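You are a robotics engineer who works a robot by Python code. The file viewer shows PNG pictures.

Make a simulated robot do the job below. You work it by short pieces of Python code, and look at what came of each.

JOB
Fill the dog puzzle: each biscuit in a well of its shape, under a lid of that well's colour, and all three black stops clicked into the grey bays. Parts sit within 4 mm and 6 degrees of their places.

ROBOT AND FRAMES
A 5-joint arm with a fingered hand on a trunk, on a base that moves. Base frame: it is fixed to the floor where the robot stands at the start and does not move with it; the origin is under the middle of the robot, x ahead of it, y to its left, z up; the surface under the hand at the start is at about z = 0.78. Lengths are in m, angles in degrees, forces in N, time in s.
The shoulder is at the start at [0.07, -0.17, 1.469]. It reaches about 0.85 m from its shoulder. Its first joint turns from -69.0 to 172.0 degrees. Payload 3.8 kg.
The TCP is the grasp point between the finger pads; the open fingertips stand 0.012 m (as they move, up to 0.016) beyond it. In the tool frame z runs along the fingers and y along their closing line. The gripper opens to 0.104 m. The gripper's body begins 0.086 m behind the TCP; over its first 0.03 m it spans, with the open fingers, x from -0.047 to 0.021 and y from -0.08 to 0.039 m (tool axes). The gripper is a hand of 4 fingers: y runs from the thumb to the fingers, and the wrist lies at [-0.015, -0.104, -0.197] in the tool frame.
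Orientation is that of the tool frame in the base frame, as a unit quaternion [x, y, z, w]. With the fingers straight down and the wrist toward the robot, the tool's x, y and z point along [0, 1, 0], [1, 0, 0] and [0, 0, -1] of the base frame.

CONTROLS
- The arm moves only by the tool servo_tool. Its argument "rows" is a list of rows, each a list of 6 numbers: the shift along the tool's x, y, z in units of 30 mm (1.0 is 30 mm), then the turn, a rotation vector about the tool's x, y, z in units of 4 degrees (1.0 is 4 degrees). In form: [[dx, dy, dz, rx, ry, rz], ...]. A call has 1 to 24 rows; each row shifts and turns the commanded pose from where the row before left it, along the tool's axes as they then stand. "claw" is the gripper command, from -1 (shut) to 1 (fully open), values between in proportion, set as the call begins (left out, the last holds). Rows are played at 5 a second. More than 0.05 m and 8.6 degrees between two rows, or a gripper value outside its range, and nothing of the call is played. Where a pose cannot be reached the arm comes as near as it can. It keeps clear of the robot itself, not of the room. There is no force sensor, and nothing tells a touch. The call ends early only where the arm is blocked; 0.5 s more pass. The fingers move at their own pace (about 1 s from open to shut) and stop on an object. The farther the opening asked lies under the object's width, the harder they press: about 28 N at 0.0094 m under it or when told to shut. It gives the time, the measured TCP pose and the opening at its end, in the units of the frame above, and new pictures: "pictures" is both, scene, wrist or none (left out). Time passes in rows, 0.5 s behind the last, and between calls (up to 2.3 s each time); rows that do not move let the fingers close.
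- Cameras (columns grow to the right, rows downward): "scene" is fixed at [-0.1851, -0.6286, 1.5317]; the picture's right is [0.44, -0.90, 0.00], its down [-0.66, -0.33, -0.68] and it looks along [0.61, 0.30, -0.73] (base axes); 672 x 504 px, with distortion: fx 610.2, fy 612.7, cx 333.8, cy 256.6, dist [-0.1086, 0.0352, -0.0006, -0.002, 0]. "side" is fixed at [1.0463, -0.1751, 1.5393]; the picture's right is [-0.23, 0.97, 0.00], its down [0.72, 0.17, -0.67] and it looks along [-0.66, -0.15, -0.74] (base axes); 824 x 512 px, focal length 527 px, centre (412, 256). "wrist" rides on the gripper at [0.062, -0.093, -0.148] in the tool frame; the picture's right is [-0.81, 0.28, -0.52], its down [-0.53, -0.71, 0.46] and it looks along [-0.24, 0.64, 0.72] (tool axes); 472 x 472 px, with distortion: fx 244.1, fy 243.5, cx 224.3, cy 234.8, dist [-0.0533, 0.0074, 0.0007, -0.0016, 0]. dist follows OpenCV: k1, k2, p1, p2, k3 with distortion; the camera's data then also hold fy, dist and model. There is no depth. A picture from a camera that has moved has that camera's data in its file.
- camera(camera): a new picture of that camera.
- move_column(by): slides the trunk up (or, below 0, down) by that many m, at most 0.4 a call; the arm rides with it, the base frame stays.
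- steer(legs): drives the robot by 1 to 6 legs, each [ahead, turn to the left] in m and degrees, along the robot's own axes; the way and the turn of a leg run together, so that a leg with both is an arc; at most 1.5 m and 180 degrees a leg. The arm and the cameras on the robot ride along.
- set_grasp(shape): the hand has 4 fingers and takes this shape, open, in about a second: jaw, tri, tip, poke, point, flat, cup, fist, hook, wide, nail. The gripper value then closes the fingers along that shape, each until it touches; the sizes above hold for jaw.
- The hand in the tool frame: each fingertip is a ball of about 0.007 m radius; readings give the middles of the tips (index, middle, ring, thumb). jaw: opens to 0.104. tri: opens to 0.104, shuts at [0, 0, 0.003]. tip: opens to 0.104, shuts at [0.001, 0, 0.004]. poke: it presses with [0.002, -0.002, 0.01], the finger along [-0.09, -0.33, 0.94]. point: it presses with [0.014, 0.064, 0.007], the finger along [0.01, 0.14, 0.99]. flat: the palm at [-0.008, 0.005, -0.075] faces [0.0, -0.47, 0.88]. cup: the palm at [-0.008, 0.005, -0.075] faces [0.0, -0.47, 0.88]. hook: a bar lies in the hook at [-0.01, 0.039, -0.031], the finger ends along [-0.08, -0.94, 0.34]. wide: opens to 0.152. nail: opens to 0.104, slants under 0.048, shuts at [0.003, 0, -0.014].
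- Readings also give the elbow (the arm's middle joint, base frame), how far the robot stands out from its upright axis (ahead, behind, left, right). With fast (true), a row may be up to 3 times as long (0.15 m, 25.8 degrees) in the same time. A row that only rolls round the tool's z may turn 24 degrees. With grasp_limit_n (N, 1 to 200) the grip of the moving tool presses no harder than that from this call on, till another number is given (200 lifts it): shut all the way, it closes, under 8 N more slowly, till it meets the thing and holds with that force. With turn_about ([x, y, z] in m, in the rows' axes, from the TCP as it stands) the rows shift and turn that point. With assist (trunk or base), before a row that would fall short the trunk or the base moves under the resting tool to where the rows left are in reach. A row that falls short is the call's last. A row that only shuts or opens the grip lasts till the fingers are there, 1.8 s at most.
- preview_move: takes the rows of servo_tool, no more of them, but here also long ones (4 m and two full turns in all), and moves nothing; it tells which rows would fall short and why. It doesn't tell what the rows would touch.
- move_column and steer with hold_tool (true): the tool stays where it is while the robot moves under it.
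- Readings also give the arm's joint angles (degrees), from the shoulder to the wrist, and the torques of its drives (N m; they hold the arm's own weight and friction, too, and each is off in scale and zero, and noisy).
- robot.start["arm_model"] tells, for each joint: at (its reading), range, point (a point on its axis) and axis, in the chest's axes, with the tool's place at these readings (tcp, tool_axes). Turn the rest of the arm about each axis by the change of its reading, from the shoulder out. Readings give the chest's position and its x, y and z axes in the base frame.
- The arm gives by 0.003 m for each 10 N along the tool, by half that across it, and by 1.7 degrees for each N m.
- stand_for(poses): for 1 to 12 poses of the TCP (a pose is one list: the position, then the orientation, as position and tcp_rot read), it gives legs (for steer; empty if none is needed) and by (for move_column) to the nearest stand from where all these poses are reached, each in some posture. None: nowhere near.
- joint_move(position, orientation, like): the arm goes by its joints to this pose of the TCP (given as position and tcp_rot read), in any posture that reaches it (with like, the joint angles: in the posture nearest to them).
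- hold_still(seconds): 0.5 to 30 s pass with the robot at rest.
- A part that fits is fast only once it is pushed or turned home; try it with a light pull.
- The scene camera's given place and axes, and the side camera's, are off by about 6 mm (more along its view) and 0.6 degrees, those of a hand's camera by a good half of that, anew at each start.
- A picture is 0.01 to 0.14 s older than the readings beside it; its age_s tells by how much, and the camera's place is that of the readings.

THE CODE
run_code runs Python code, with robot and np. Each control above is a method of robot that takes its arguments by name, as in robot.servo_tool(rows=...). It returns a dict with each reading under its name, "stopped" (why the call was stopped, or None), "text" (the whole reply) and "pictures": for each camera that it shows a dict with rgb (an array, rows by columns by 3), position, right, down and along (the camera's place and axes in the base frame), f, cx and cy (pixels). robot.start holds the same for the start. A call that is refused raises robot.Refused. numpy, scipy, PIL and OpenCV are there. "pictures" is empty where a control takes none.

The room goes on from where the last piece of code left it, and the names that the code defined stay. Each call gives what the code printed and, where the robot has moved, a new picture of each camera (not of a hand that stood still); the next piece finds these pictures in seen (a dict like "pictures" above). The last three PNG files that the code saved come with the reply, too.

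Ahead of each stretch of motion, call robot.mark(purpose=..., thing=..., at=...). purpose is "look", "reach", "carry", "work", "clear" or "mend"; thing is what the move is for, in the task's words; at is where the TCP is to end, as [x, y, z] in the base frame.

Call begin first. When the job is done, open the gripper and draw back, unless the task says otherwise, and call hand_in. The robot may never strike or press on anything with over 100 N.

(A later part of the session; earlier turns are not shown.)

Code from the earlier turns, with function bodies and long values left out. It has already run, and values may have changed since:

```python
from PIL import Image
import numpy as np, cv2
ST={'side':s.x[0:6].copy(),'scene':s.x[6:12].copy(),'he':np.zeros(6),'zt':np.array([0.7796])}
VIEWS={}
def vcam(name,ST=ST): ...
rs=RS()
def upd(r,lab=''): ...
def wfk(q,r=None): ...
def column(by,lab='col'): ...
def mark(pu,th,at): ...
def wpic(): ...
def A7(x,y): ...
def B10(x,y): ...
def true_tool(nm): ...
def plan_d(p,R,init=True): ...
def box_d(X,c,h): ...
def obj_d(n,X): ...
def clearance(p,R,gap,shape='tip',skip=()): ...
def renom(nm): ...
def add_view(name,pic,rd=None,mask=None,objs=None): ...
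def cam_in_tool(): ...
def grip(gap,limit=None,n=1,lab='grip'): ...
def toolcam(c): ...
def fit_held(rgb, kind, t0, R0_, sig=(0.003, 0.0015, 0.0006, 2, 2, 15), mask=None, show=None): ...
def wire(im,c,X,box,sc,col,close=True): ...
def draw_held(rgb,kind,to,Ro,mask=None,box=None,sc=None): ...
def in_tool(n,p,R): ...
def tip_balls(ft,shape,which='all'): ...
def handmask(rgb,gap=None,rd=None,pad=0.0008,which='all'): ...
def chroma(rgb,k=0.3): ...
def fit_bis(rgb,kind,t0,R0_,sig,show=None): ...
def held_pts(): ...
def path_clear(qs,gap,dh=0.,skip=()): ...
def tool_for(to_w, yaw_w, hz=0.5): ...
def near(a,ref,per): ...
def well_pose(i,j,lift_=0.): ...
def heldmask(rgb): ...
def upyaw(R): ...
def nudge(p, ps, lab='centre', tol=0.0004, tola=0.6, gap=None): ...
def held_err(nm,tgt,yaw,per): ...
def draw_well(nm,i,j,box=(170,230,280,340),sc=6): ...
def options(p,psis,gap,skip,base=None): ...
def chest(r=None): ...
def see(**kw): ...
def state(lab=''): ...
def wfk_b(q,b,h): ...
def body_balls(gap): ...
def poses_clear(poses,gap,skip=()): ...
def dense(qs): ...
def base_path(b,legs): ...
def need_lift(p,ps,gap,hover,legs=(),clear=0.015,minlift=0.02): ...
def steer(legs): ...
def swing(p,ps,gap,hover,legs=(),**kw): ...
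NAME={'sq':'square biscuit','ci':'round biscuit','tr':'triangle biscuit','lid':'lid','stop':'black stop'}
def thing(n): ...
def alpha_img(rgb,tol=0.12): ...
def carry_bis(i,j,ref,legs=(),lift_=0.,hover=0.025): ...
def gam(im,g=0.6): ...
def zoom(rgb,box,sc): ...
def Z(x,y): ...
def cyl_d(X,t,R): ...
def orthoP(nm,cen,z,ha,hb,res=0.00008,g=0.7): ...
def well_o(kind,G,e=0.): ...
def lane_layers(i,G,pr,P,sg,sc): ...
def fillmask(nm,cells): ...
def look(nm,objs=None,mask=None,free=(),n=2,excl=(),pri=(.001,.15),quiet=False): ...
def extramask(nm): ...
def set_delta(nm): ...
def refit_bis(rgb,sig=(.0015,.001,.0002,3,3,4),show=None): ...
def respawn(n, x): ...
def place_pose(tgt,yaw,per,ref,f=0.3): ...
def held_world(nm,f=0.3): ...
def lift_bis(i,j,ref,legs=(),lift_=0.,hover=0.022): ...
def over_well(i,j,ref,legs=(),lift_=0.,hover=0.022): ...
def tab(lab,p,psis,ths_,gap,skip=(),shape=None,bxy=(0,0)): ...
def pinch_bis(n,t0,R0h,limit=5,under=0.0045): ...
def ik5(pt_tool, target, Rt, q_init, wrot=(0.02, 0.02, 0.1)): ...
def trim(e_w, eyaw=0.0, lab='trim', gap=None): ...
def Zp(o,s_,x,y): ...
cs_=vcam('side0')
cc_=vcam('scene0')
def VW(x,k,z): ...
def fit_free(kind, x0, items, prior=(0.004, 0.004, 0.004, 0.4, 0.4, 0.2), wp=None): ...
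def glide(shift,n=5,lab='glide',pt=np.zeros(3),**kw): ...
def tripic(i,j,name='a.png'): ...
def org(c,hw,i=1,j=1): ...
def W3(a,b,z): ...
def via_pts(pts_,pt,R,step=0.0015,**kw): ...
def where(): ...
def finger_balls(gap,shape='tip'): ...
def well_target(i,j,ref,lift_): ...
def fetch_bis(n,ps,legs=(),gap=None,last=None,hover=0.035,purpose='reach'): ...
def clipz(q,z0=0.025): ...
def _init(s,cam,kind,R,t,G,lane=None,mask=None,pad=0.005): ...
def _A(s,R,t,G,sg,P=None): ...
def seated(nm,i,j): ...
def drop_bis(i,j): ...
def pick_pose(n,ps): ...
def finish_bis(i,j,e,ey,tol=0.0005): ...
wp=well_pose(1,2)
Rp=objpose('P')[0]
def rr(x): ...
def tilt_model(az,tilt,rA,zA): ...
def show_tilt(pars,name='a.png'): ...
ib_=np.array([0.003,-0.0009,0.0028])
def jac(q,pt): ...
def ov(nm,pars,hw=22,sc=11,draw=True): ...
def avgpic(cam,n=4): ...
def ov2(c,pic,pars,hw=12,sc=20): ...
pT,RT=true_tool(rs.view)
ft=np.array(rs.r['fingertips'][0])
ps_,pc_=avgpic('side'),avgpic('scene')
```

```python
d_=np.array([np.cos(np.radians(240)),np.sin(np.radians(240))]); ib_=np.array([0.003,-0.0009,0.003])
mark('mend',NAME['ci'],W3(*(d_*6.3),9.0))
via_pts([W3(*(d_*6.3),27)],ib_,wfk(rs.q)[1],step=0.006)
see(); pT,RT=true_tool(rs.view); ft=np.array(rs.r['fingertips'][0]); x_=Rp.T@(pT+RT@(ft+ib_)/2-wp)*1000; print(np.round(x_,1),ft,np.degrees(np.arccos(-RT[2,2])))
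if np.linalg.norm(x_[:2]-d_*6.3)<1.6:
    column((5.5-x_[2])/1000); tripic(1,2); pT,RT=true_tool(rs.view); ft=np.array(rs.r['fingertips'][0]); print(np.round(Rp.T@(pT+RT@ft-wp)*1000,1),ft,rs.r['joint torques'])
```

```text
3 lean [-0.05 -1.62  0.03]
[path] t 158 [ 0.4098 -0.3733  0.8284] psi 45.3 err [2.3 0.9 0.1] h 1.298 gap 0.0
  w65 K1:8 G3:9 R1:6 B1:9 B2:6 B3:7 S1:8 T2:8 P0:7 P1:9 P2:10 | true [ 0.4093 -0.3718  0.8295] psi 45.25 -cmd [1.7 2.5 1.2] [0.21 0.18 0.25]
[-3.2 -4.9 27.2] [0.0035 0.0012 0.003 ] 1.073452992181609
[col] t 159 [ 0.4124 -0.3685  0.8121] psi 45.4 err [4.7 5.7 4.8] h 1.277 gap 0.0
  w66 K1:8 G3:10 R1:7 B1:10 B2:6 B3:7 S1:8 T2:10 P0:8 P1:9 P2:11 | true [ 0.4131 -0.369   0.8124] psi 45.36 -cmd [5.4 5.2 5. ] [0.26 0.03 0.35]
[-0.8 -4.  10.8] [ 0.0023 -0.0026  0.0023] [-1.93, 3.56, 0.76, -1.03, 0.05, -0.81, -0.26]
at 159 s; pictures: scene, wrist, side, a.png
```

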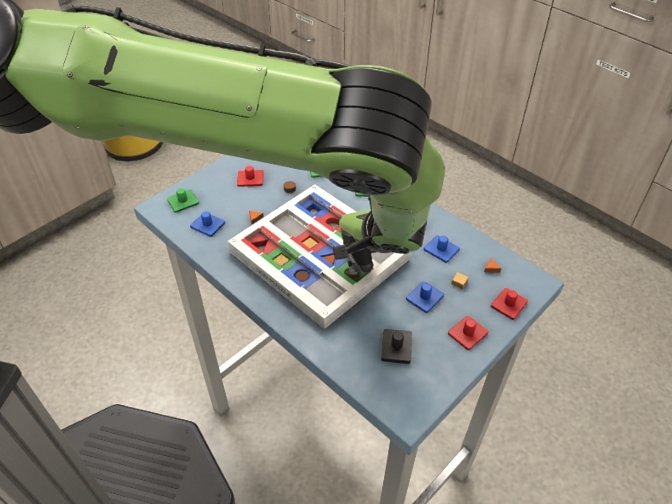

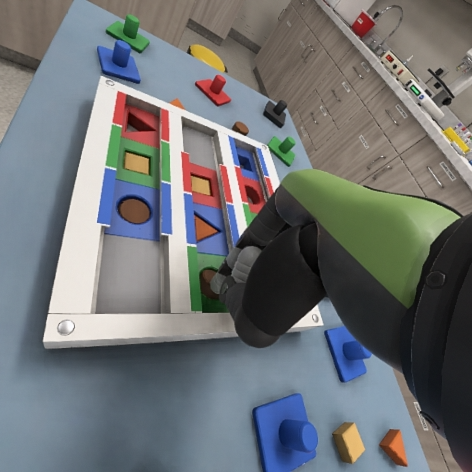

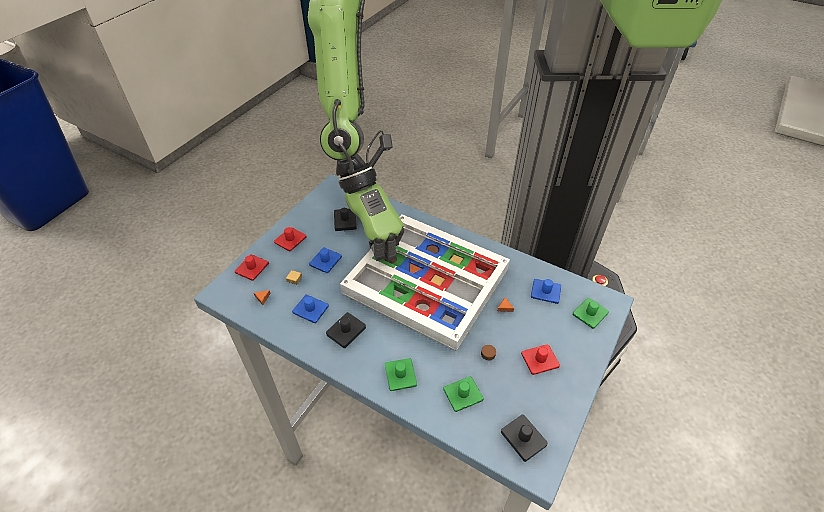

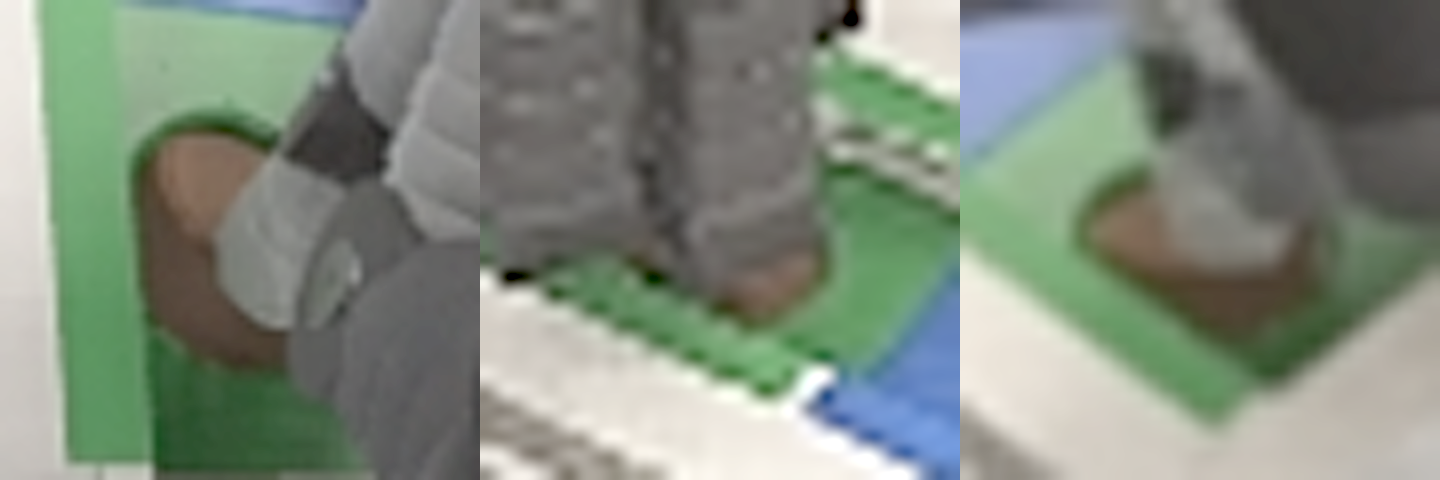

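```python
sh_=Rp@np.r_[d_*0.003,-0.0055]
mark('mend',NAME['ci'],wfk(rs.q)[0]+sh_); glide(sh_,n=5,pt=ib_)
tripic(1,2); pT,RT=true_tool(rs.view); ft=np.array(rs.r['fingertips'][0]); print(np.round(Rp.T@(pT+RT@ft-wp)*1000,1),ft,rs.r['joint torques'])
```

```text
lean [-0.29 -2.23  0.05]
[glide] t 161 [ 0.4131 -0.3681  0.8098] psi 45.4 err [7.8 8.1 7.8] h 1.277 gap 0.0
  w67 K1:8 G3:10 R1:6 B1:10 B2:6 B3:7 S1:8 T2:9 P0:7 P1:9 P2:11 | true [ 0.4131 -0.3674  0.8104] psi 45.33 -cmd [7.7 8.7 8.4] [ 0.66 -0.03  0.37]
[-0.8 -1.1  8. ] [ 0.0025 -0.0011  0.003 ] [-7.89, 1.21, 0.59, -1.8, 0.06, -1.6, -0.44]
at 161 s; pictures: scene, wrist, side, a.png
```

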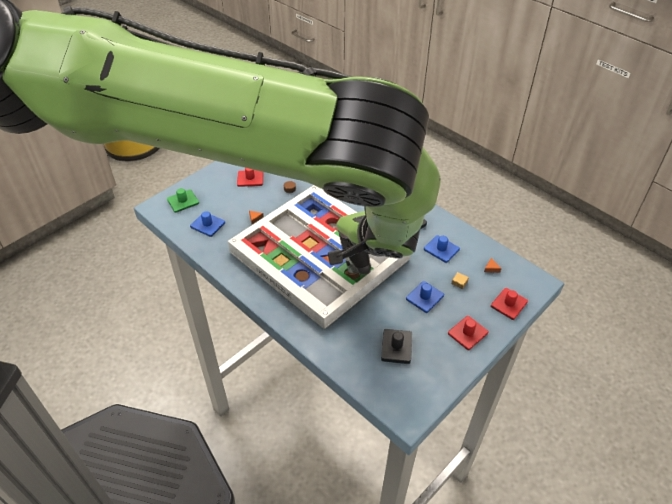

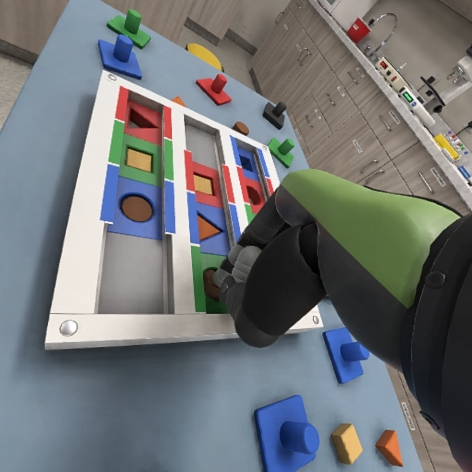

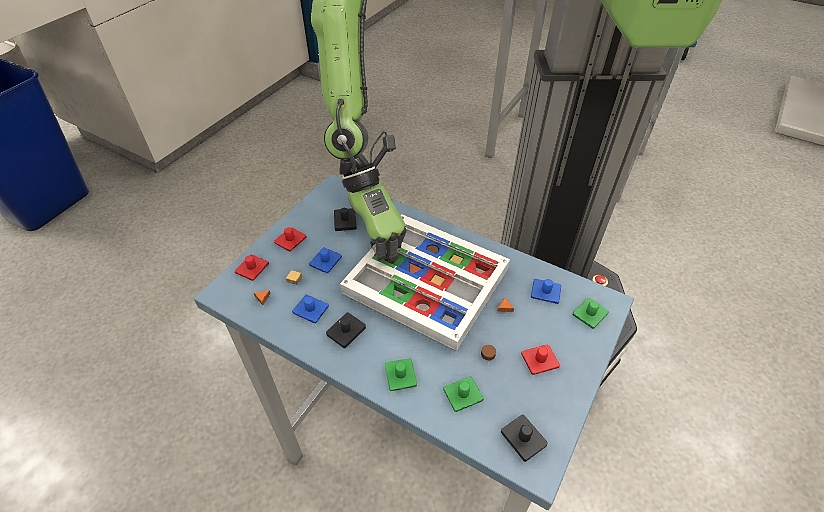

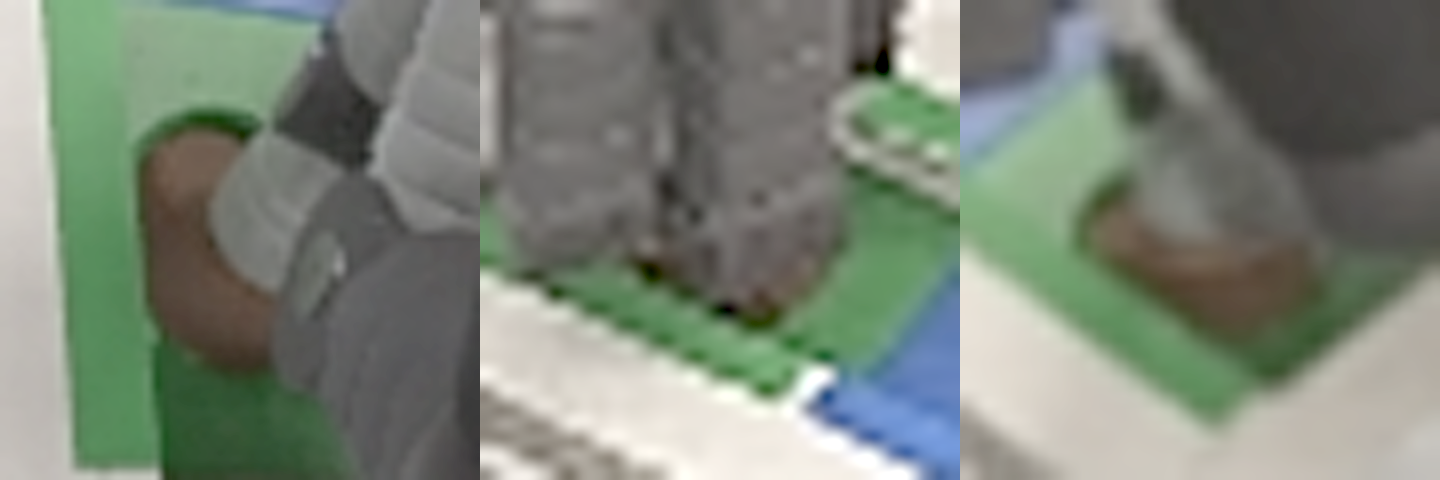

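```python
ps_,pc_=avgpic('side'),avgpic('scene')
Image.fromarray(np.vstack([np.hstack([ov2(c,p,q,hw=h,sc=240//h) for q in (None,(240,25,12.6,-3.0),(235,20,12.7,-5.3),(230,15,12.7,-7.3))]) for c,p,h in ((vcam(rs.view),VIEWS[rs.view]['cam'].rgb,24),(cc_,pc_,12))])).save('b.png')
```

```text
at 161 s; pictures: b.png
```

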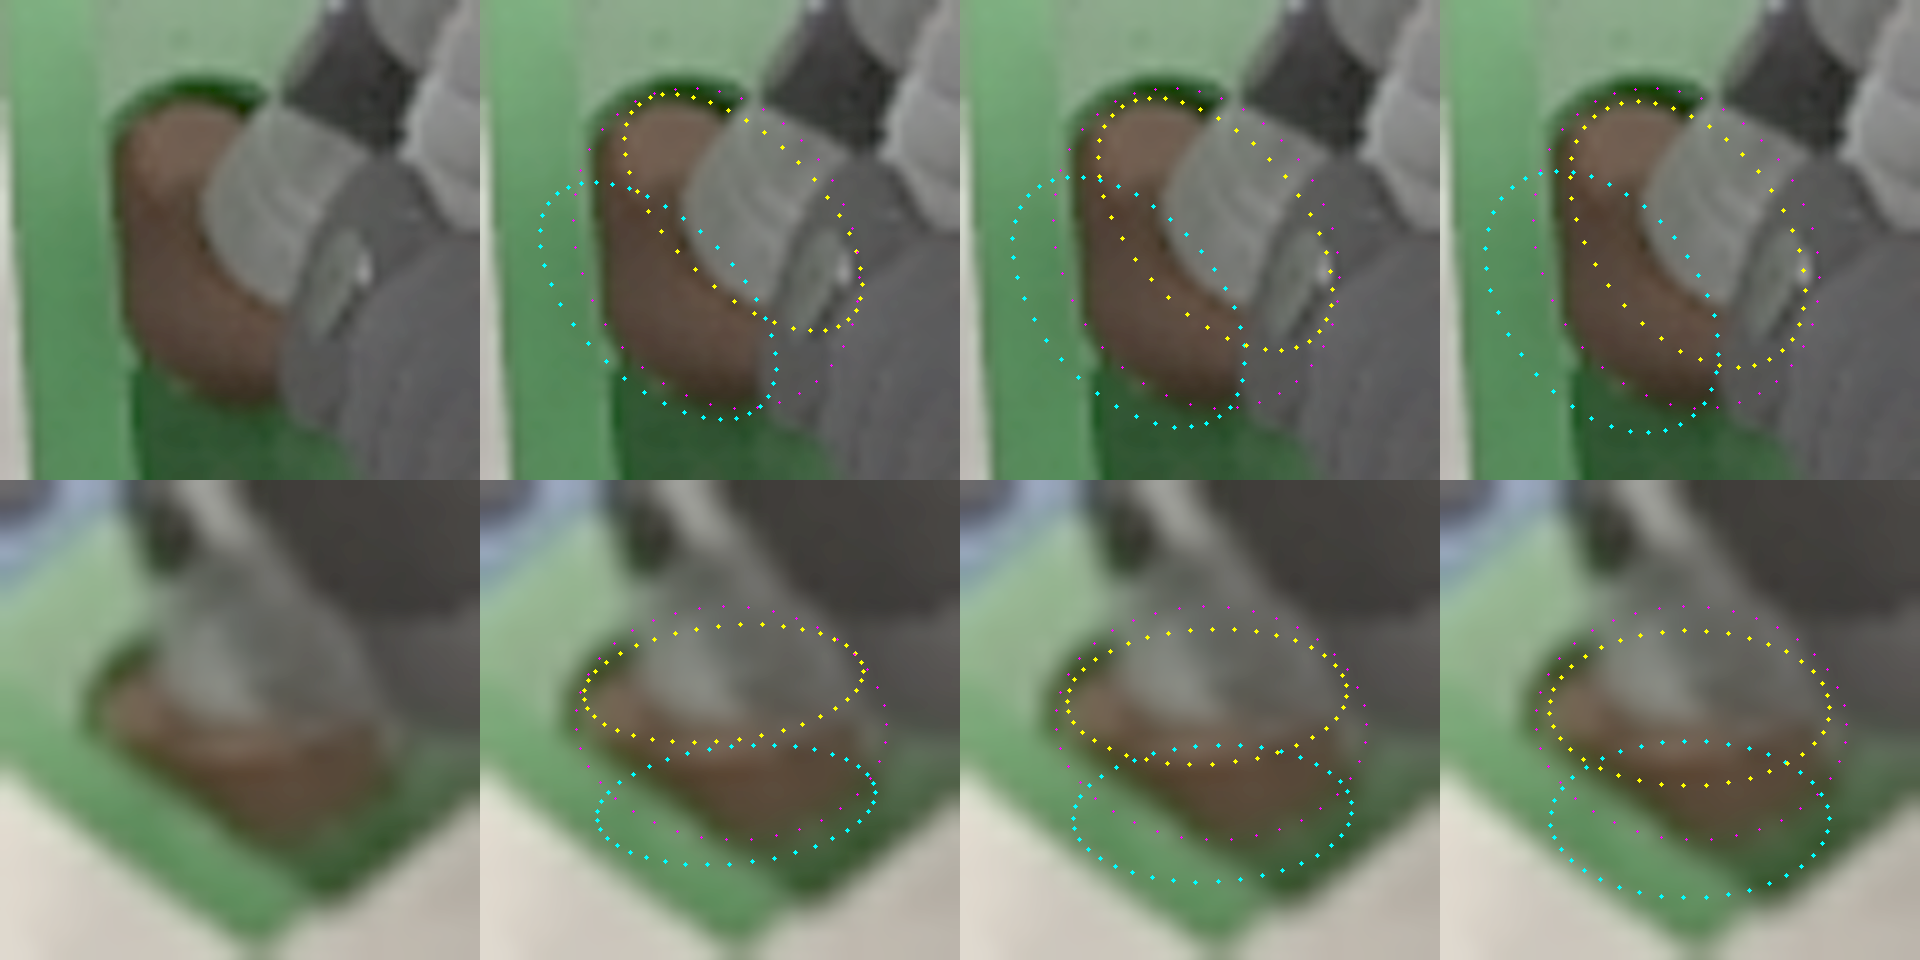

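```python
d_=np.array([np.cos(np.radians(250)),np.sin(np.radians(250))])
sh_=Rp@np.r_[d_*0.009,0.002]
mark('mend',NAME['ci'],wfk(rs.q)[0]+sh_); glide(sh_,n=6,pt=ib_)
tripic(1,2); pT,RT=true_tool(rs.view); ft=np.array(rs.r['fingertips'][0]); print(np.round(Rp.T@(pT+RT@ft-wp)*1000,1),ft,rs.r['joint torques'])
```

```text
lean [-0.06  3.06 -0.06]
[glide] t 163 [ 0.4064 -0.3725  0.8107] psi 45.5 err [ 6.4 10.8  6.9] h 1.277 gap 0.0
  w68 K1:8 G3:10 R1:7 B2:6 B3:7 S1:8 P0:8 P1:8 P2:11 | true [ 0.406  -0.3735  0.8107] psi 45.39 -cmd [6.  9.8 6.9] [ 0.8  -0.84  0.36]
[2.5 0.4 5.8] [-0.0007  0.0108  0.0059] [-5.68, 2.37, 0.71, -3.75, 0.04, -2.17, -0.5]
at 163 s; pictures: scene, wrist, side, a.png
```

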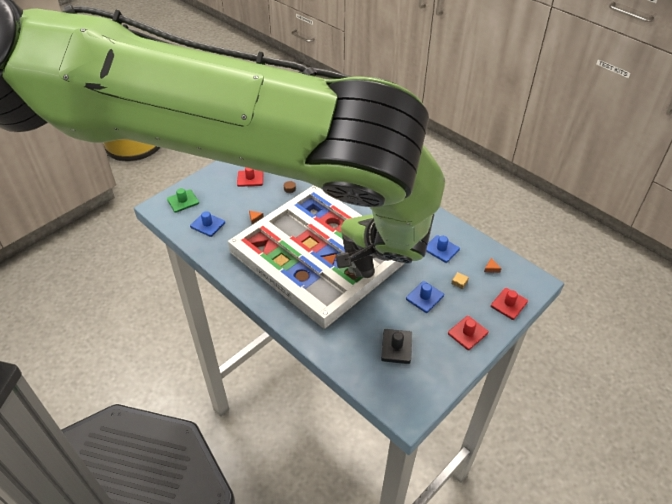

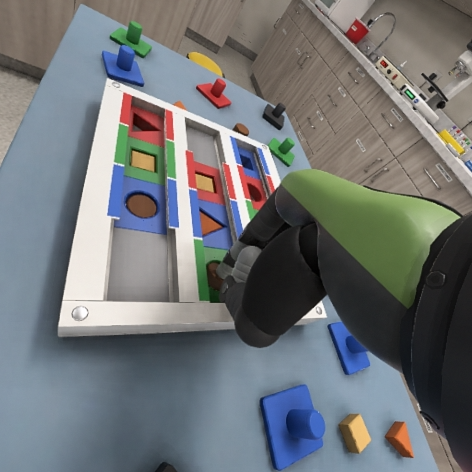

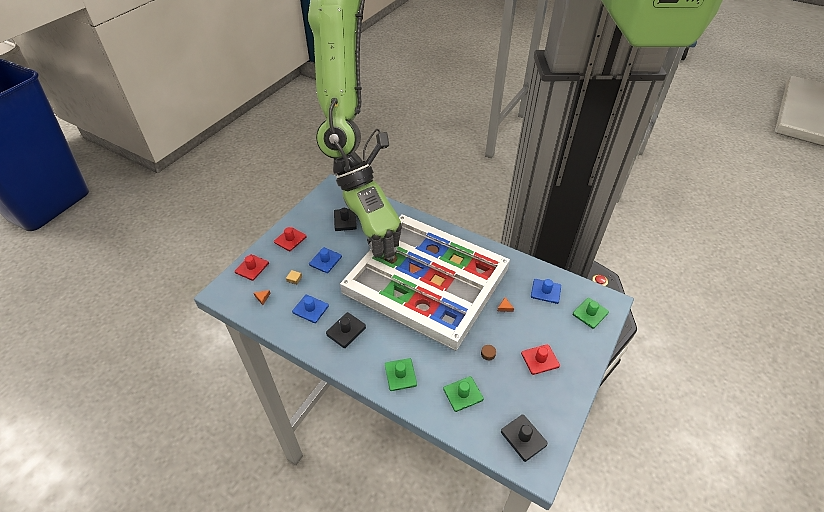

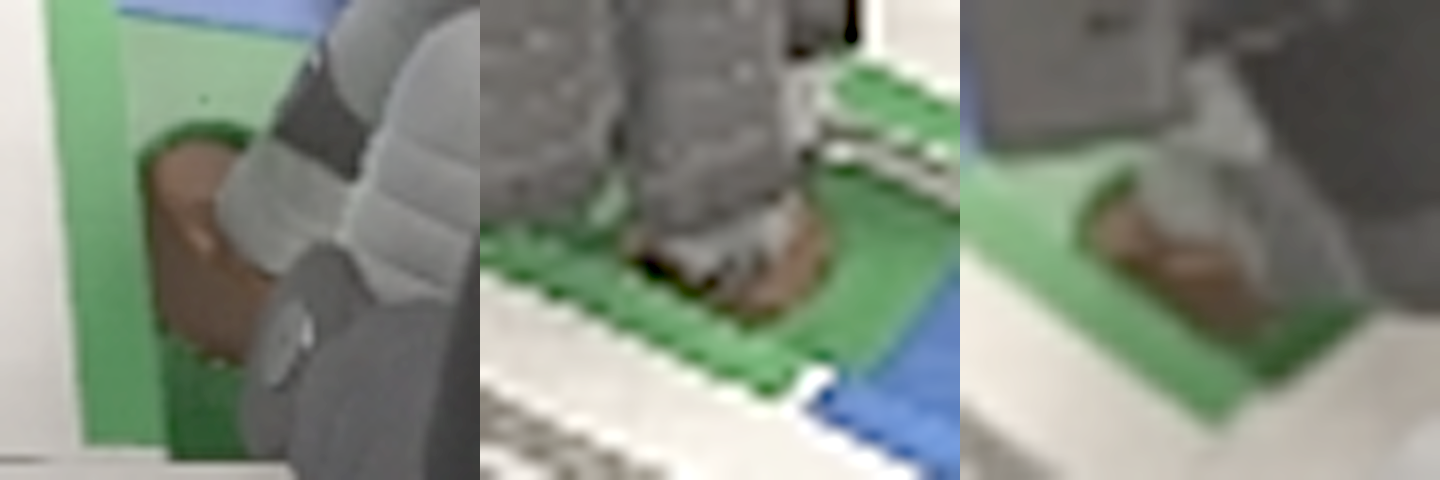

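```python
mark('mend',NAME['ci'],wfk(rs.q)[0]+[0,0,0.007]); column(0.007)
tripic(1,2); pT,RT=true_tool(rs.view); ft=np.array(rs.r['fingertips'][0]); print(np.round(Rp.T@(pT+RT@ft-wp)*1000,1),ft,rs.r['joint torques'])
```

```text
[col] t 164 [ 0.4068 -0.3789  0.8149] psi 45.3 err [6.9 4.5 4.1] h 1.284 gap 0.0
  w69 K1:8 G3:10 R1:6 B1:10 B2:5 B3:7 S1:8 T2:9 P0:7 P1:9 P2:11 | true [ 0.4059 -0.3773  0.8147] psi 45.11 -cmd [6.  6.1 4. ] [ 0.32 -0.69  0.09]
[-2.2 -7.8 11.9] [0.0025 0.0043 0.0037] [-4.89, 2.94, 0.52, -1.43, 0.08, -0.55, -0.18]
at 164 s; pictures: scene, wrist, side, a.png
```

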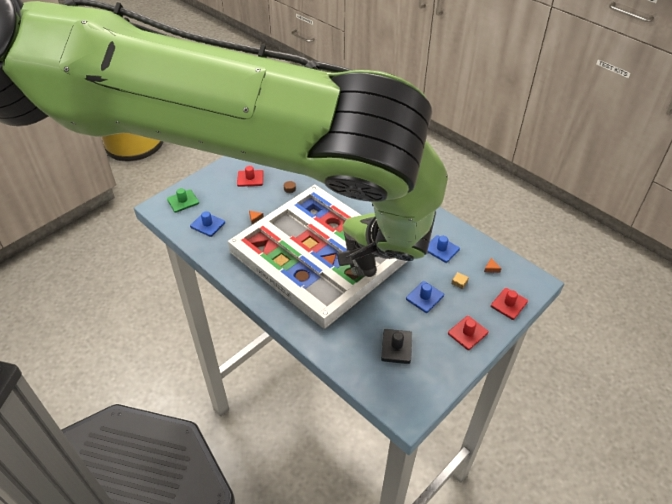

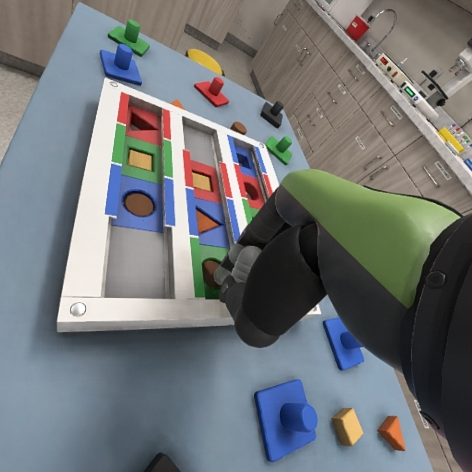

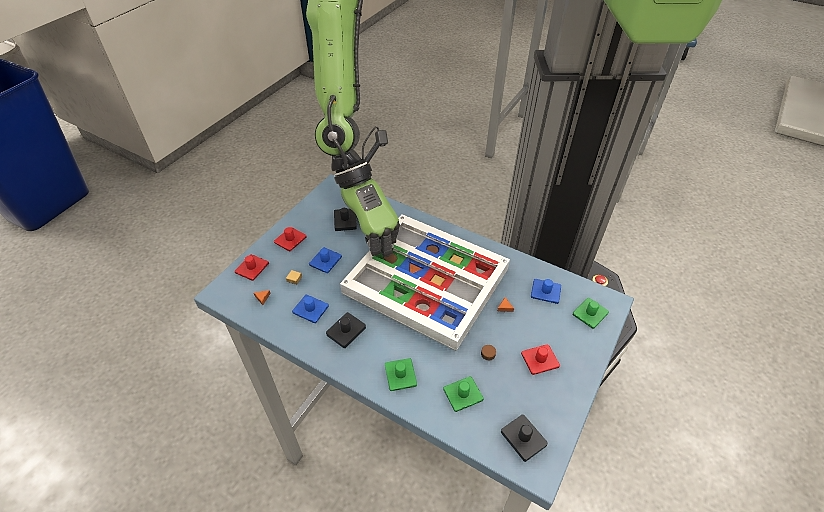

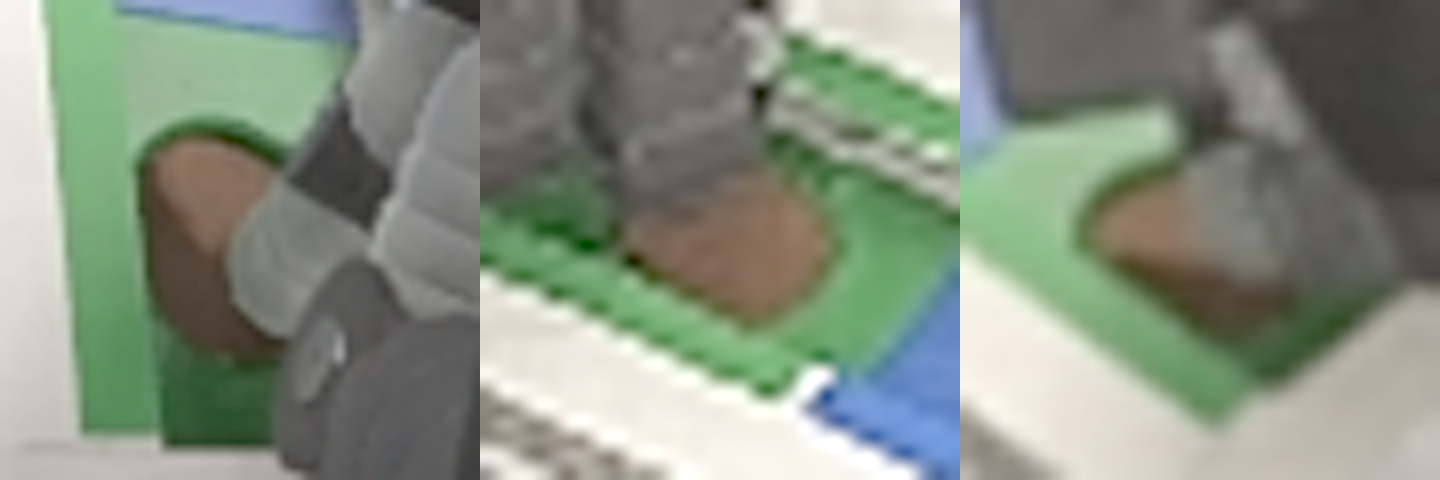

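```python
mark('mend',NAME['ci'],wfk(rs.q)[0]+[0,0,-0.006]); column(-0.0062)
tripic(1,2); pT,RT=true_tool(rs.view); ft=np.array(rs.r['fingertips'][0]); print(np.round(Rp.T@(pT+RT@ft-wp)*1000,1),ft,rs.r['joint torques'])
```

```text
[col] t 165 [ 0.4093 -0.3735  0.814 ] psi 45.4 err [9.2 9.7 9.2] h 1.278 gap 0.0
  w70 K1:8 G3:10 R1:6 B1:10 B2:6 B3:7 S1:8 P0:7 P1:8 P2:11 | true [ 0.4103 -0.3721  0.8136] psi 45.50 -cmd [10.2 11.1  8.9] [ 0.98 -0.59  0.46]
[-3.1 -8.  12.3] [ 0.0027 -0.0031  0.002 ] [-10.5, 0.84, 0.71, -3.46, 0.08, -1.94, -0.59]
at 165 s; pictures: scene, wrist, side, a.png
```

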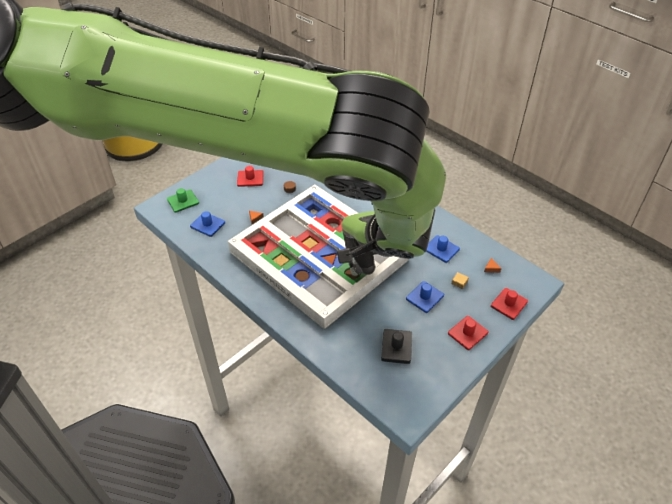

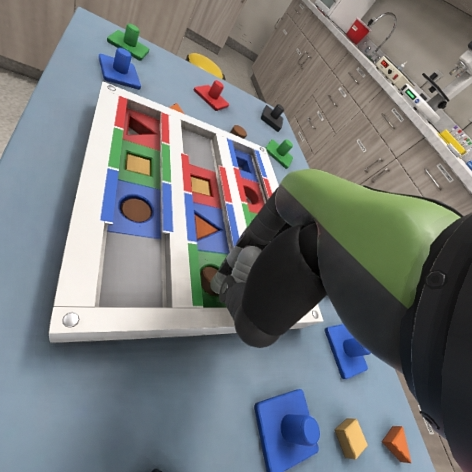

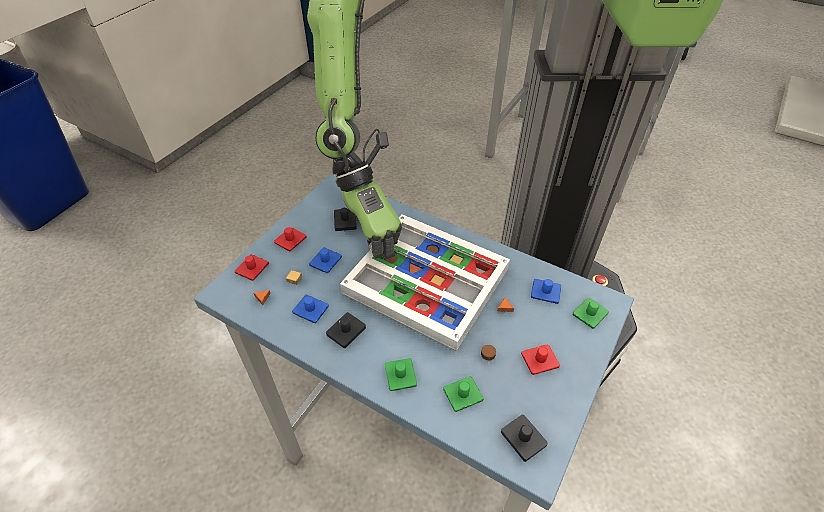

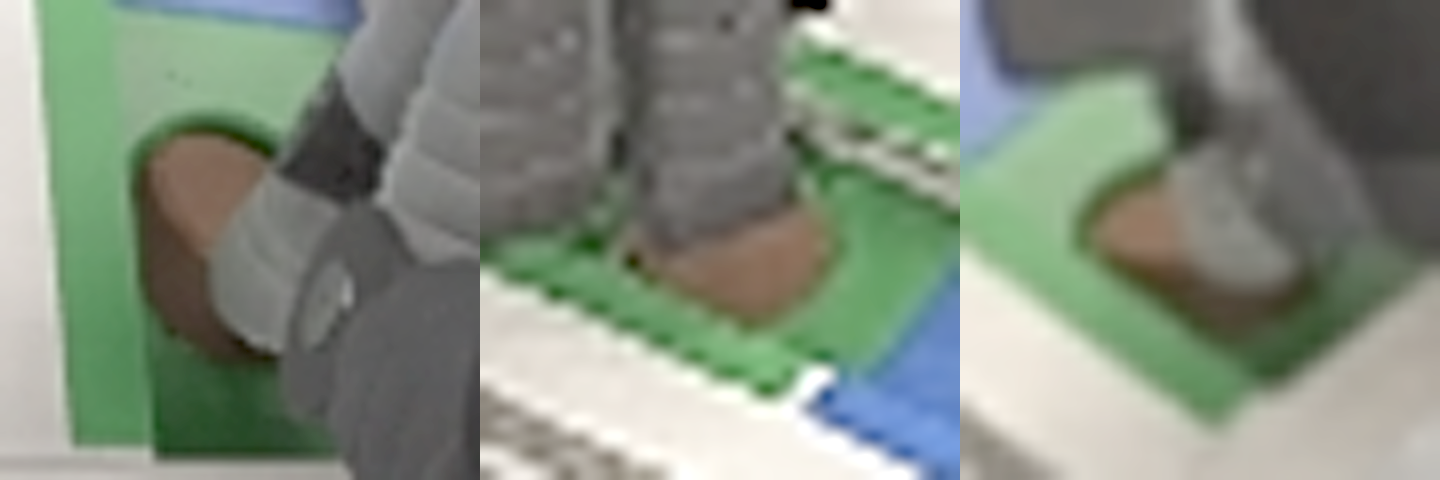

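```python
upd(robot.hold_still(seconds=2)); tripic(1,2); pT,RT=true_tool(rs.view); ft=np.array(rs.r['fingertips'][0]); print(np.round(Rp.T@(pT+RT@ft-wp)*1000,1),ft,rs.r['joint torques'])
# the closest, clearest earlier views of empty round wells
best=[]
for nm in VIEWS:
    if nm.startswith('w') and ('v_'+nm) in ST:
        c=vcam(nm)
        for ij in ((0,0),(1,2),(2,1)):
            X=well_pose(*ij); uv=c.proj(X); d=np.linalg.norm(X-c.p)
            best.append((nm,ij,round(d,3),np.round(uv).astype(int).tolist(),round(np.degrees(np.arccos((c.p-X)[2]/d)))))
print([b for b in best if b[2]<0.2 and b[1]==(1,2)][:40]); print([b for b in best if b[2]<0.2 and b[1]==(0,0)][:40])
```

```text
w71 K1:8 G3:9 R1:6 B1:10 B2:6 B3:7 S1:8 P0:7 P1:8 P2:10 | true [ 0.4085 -0.3732  0.8137] psi 45.47 -cmd [ 8.7 10.2  9. ] [ 0.94 -0.6   0.46]
[-3.7 -8.4 12.3] [ 0.0025 -0.0017  0.0021] [-10.0, 1.17, 0.79, -3.35, 0.06, -2.14, -0.59]
[('w27', (1, 2), np.float64(0.198), [154, 337], 19), ('w28', (1, 2), np.float64(0.177), [164, 334], 21), ('w29', (1, 2), np.float64(0.178), [164, 332], 21), ('w30', (1, 2), np.float64(0.177), [165, 331], 21), ('w31', (1, 2), np.float64(0.188), [159, 334], 20), ('w32', (1, 2), np.float64(0.175), [159, 324], 20), ('w33', (1, 2), np.float64(0.173), [166, 328], 22), ('w34', (1, 2), np.float64(0.197), [154, 334], 20), ('w35', (1, 2), np.float64(0.175), [154, 323], 20), ('w36', (1, 2), np.float64(0.174), [160, 335], 20), ('w37', (1, 2), np.float64(0.179), [152, 308], 21), ('w38', (1, 2), np.float64(0.179), [155, 313], 21), ('w39', (1, 2), np.float64(0.195), [182, 355], 23), ('w40', (1, 2), np.float64(0.178), [192, 353], 25), ('w41', (1, 2), np.float64(0.181), [197, 355], 26), ('w43', (1, 2), np.float64(0.198), [110, 153], 45), ('w44', (1, 2), np.float64(0.192), [147, 446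], 20), ('w45', (1, 2), np.float64(0.17), [166, 444], 23), ('w50', (1, 2), np.float64(0.199), [213, 289], 34), ('w51', (1, 2), np.float64(0.199), [213, 289], 35), ('w52', (1, 2), np.float64(0.199), [213, 289], 35), ('w53', (1, 2), np.float64(0.198), [220, 292], 35), ('w54', (1, 2), np.float64(0.198), [220, 292], 35), ('w55', (1, 2), np.float64(0.199), [209, 299], 31), ('w56', (1, 2), np.float64(0.198), [220, 292], 34), ('w60', (1, 2), np.float64(0.194), [214, 286], 36), ('w61', (1, 2), np.float64(0.197), [217, 283], 35), ('w62', (1, 2), np.float64(0.199), [219, 284], 35), ('w63', (1, 2), np.float64(0.199), [224, 286], 36), ('w66', (1, 2), np.float64(0.194), [213, 283], 35), ('w67', (1, 2), np.float64(0.192), [215, 284], 37), ('w68', (1, 2), np.float64(0.197), [219, 275], 38), ('w70', (1, 2), np.float64(0.197), [214, 280], 36), ('w71', (1, 2), np.float64(0.198), [215, 278], 37)]
[('w9', (0, 0), np.float64(0.199), [181, 353], 23), ('w10', (0, 0), np.float64(0.174), [194, 355], 26), ('w11', (0, 0), np.float64(0.173), [195, 355], 26), ('w15', (0, 0), np.float64(0.195), [219, 284], 36), ('w16', (0, 0), np.float64(0.195), [220, 283], 37), ('w18', (0, 0), np.float64(0.195), [218, 296], 34), ('w40', (0, 0), np.float64(0.189), [148, 242], 31), ('w41', (0, 0), np.float64(0.192), [153, 247], 32), ('w42', (0, 0), np.float64(0.191), [6, 256], 24), ('w43', (0, 0), np.float64(0.16), [-2, 226], 30), ('w44', (0, 0), np.float64(0.185), [99, 315], 13), ('w45', (0, 0), np.float64(0.164), [111, 301], 17), ('w53', (0, 0), np.float64(0.198), [143, 219], 35), ('w54', (0, 0), np.float64(0.198), [143, 219], 35), ('w60', (0, 0), np.float64(0.196), [135, 211], 36), ('w66', (0, 0), np.float64(0.198), [134, 209], 37), ('w67', (0, 0), np.float64(0.194), [136, 207], 38)]
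at 167 s; pictures: scene, wrist, side, a.png
```

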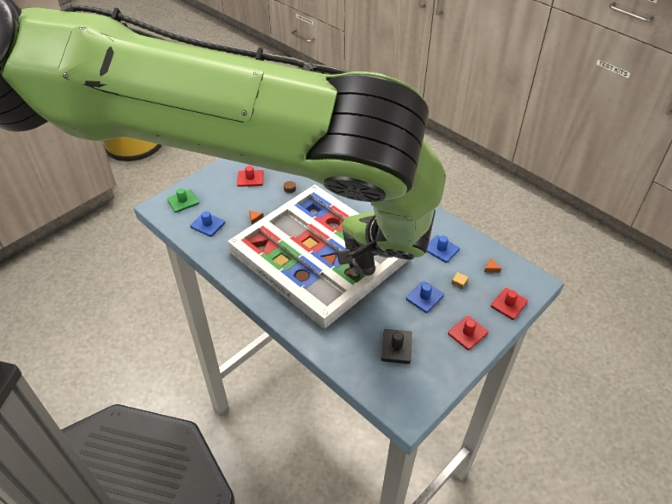

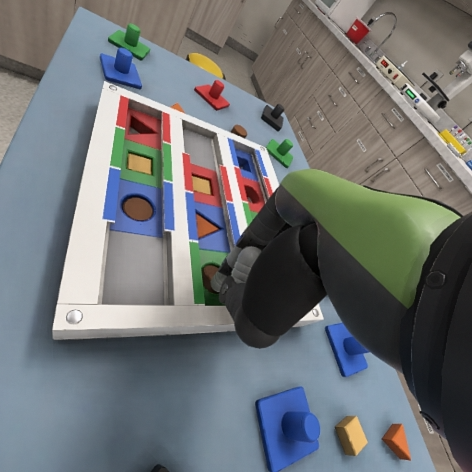

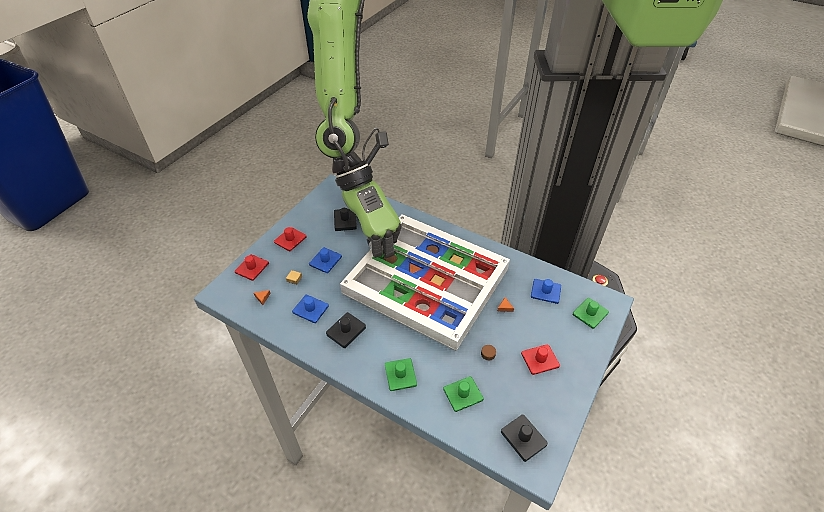

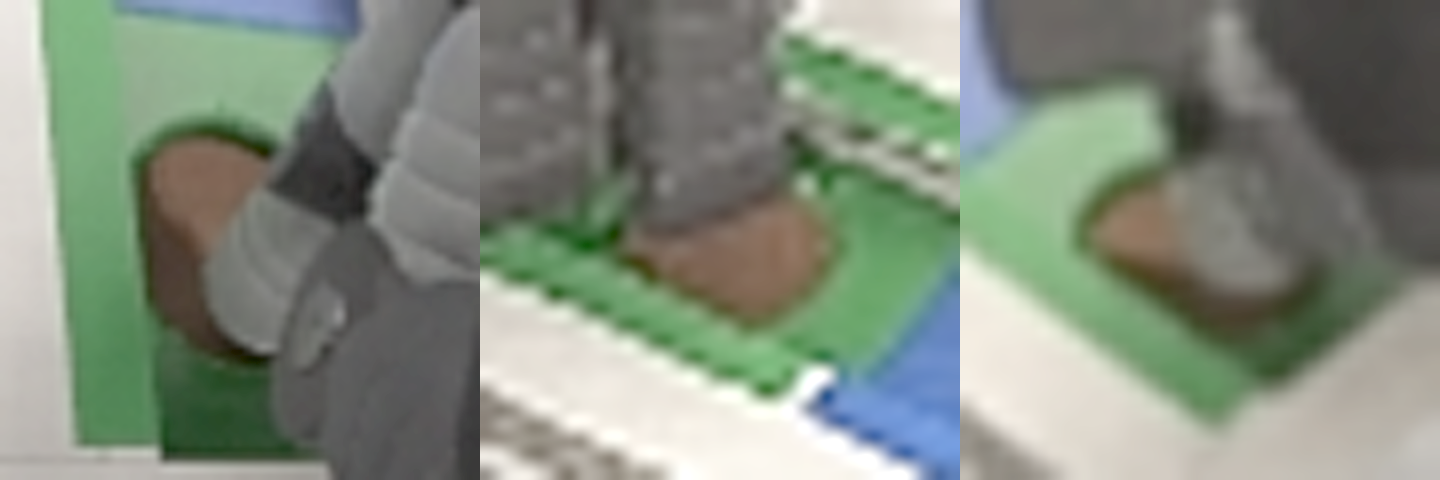

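```python
def ovw(nm,ij,hw=26,sc=12,rings=()):
    c=vcam(nm); pic=VIEWS[nm]['cam'].rgb; X=well_pose(*ij); u,v=np.round(c.proj(X)).astype(int); box=np.array([u-hw,v-hw,u+hw,v+hw])
    im=cv2.resize(pic[box[1]:box[3],box[0]:box[2]],None,fx=sc,fy=sc,interpolation=cv2.INTER_CUBIC); im=np.ascontiguousarray(gam(im,0.7)); a=np.linspace(0,2*np.pi,40)
    for r,z,col in rings:
        for q in (c.proj(X+np.c_[r*np.cos(a),r*np.sin(a),0*a+z]@Rp.T/1000)-box[:2]+0.5)*sc-0.5: cv2.circle(im,(int(q[0]),int(q[1])),1,col,-1)
    return im
L=[('w30',(1,2)),('w41',(1,2)),('w10',(0,0))]
Image.fromarray(np.vstack([np.hstack([ovw(n,ij,rings=r) for n,ij in L]) for r in ((),((12.8,-1,(255,0,255)),(13.8,0,(255,255,0)),(12.8,-14,(255,255,255))))])).save('a.png')
```

```text
at 167 s; pictures: a.png
```

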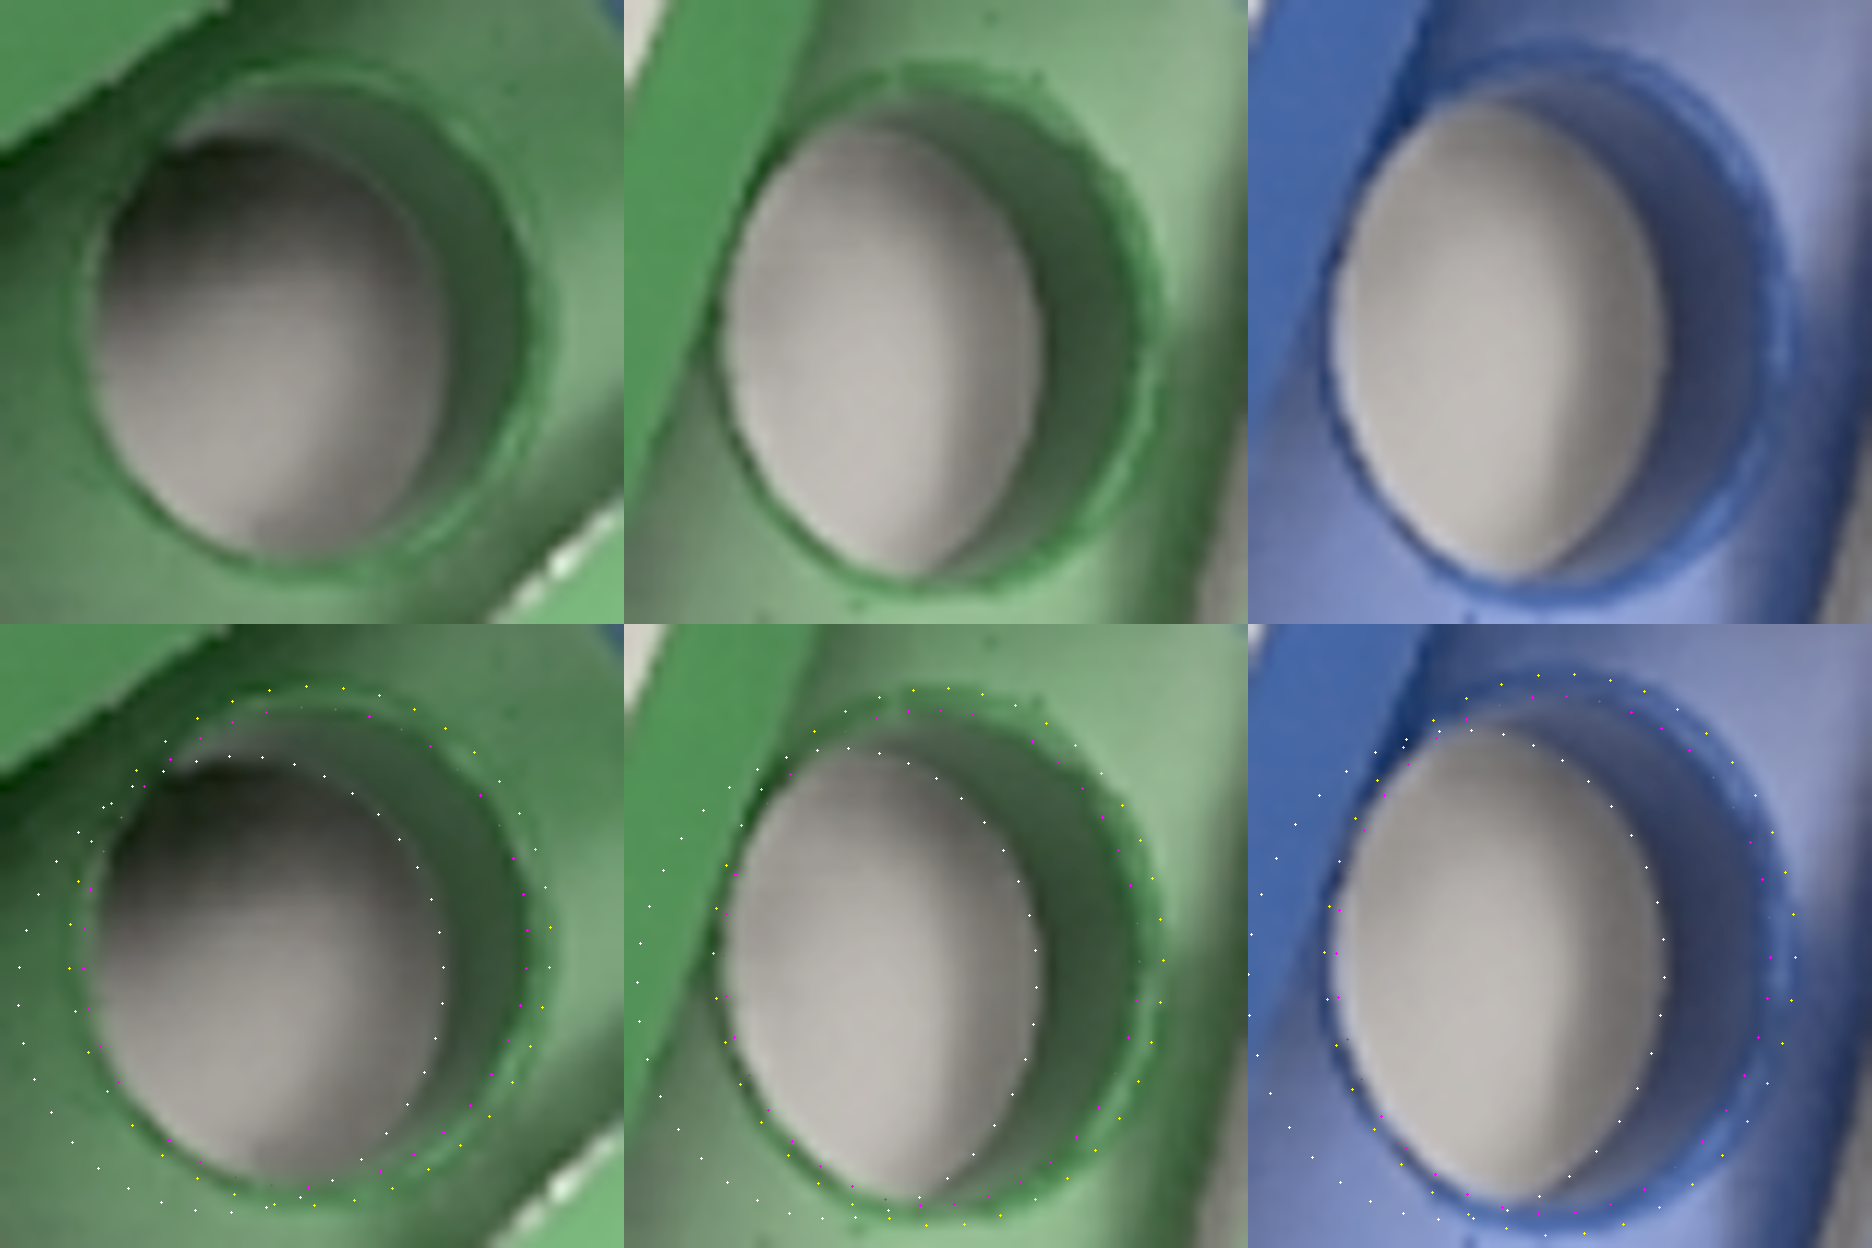

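```python
sh_=np.array([0.0095,0.0095,0.0005])
mark('mend',NAME['ci'],wfk(rs.q)[0]+sh_); glide(sh_,n=6,pt=ib_)
tripic(1,2); pT,RT=true_tool(rs.view); ft=np.array(rs.r['fingertips'][0]); print(np.round(Rp.T@(pT+RT@ft-wp)*1000,1),ft,rs.r['joint torques'])
```

```text
lean [-0.4  -3.09  0.07]
[glide] t 168 [ 0.4139 -0.3677  0.8106] psi 45.4 err [4.8 6.2 5.1] h 1.278 gap 0.0
  w72 K1:8 G3:10 R1:6 B1:10 B2:6 B3:7 S1:8 T2:9 P0:7 P1:9 P2:11 | true [ 0.4148 -0.3677  0.8114] psi 45.16 -cmd [5.7 6.2 5.9] [0.33 0.25 0.23]
[-1.1 -4.6 10.8] [ 0.0026 -0.0054  0.0011] [-3.47, 3.07, 0.79, -1.49, 0.08, -1.09, -0.38]
at 168 s; pictures: scene, wrist, side, a.png
```

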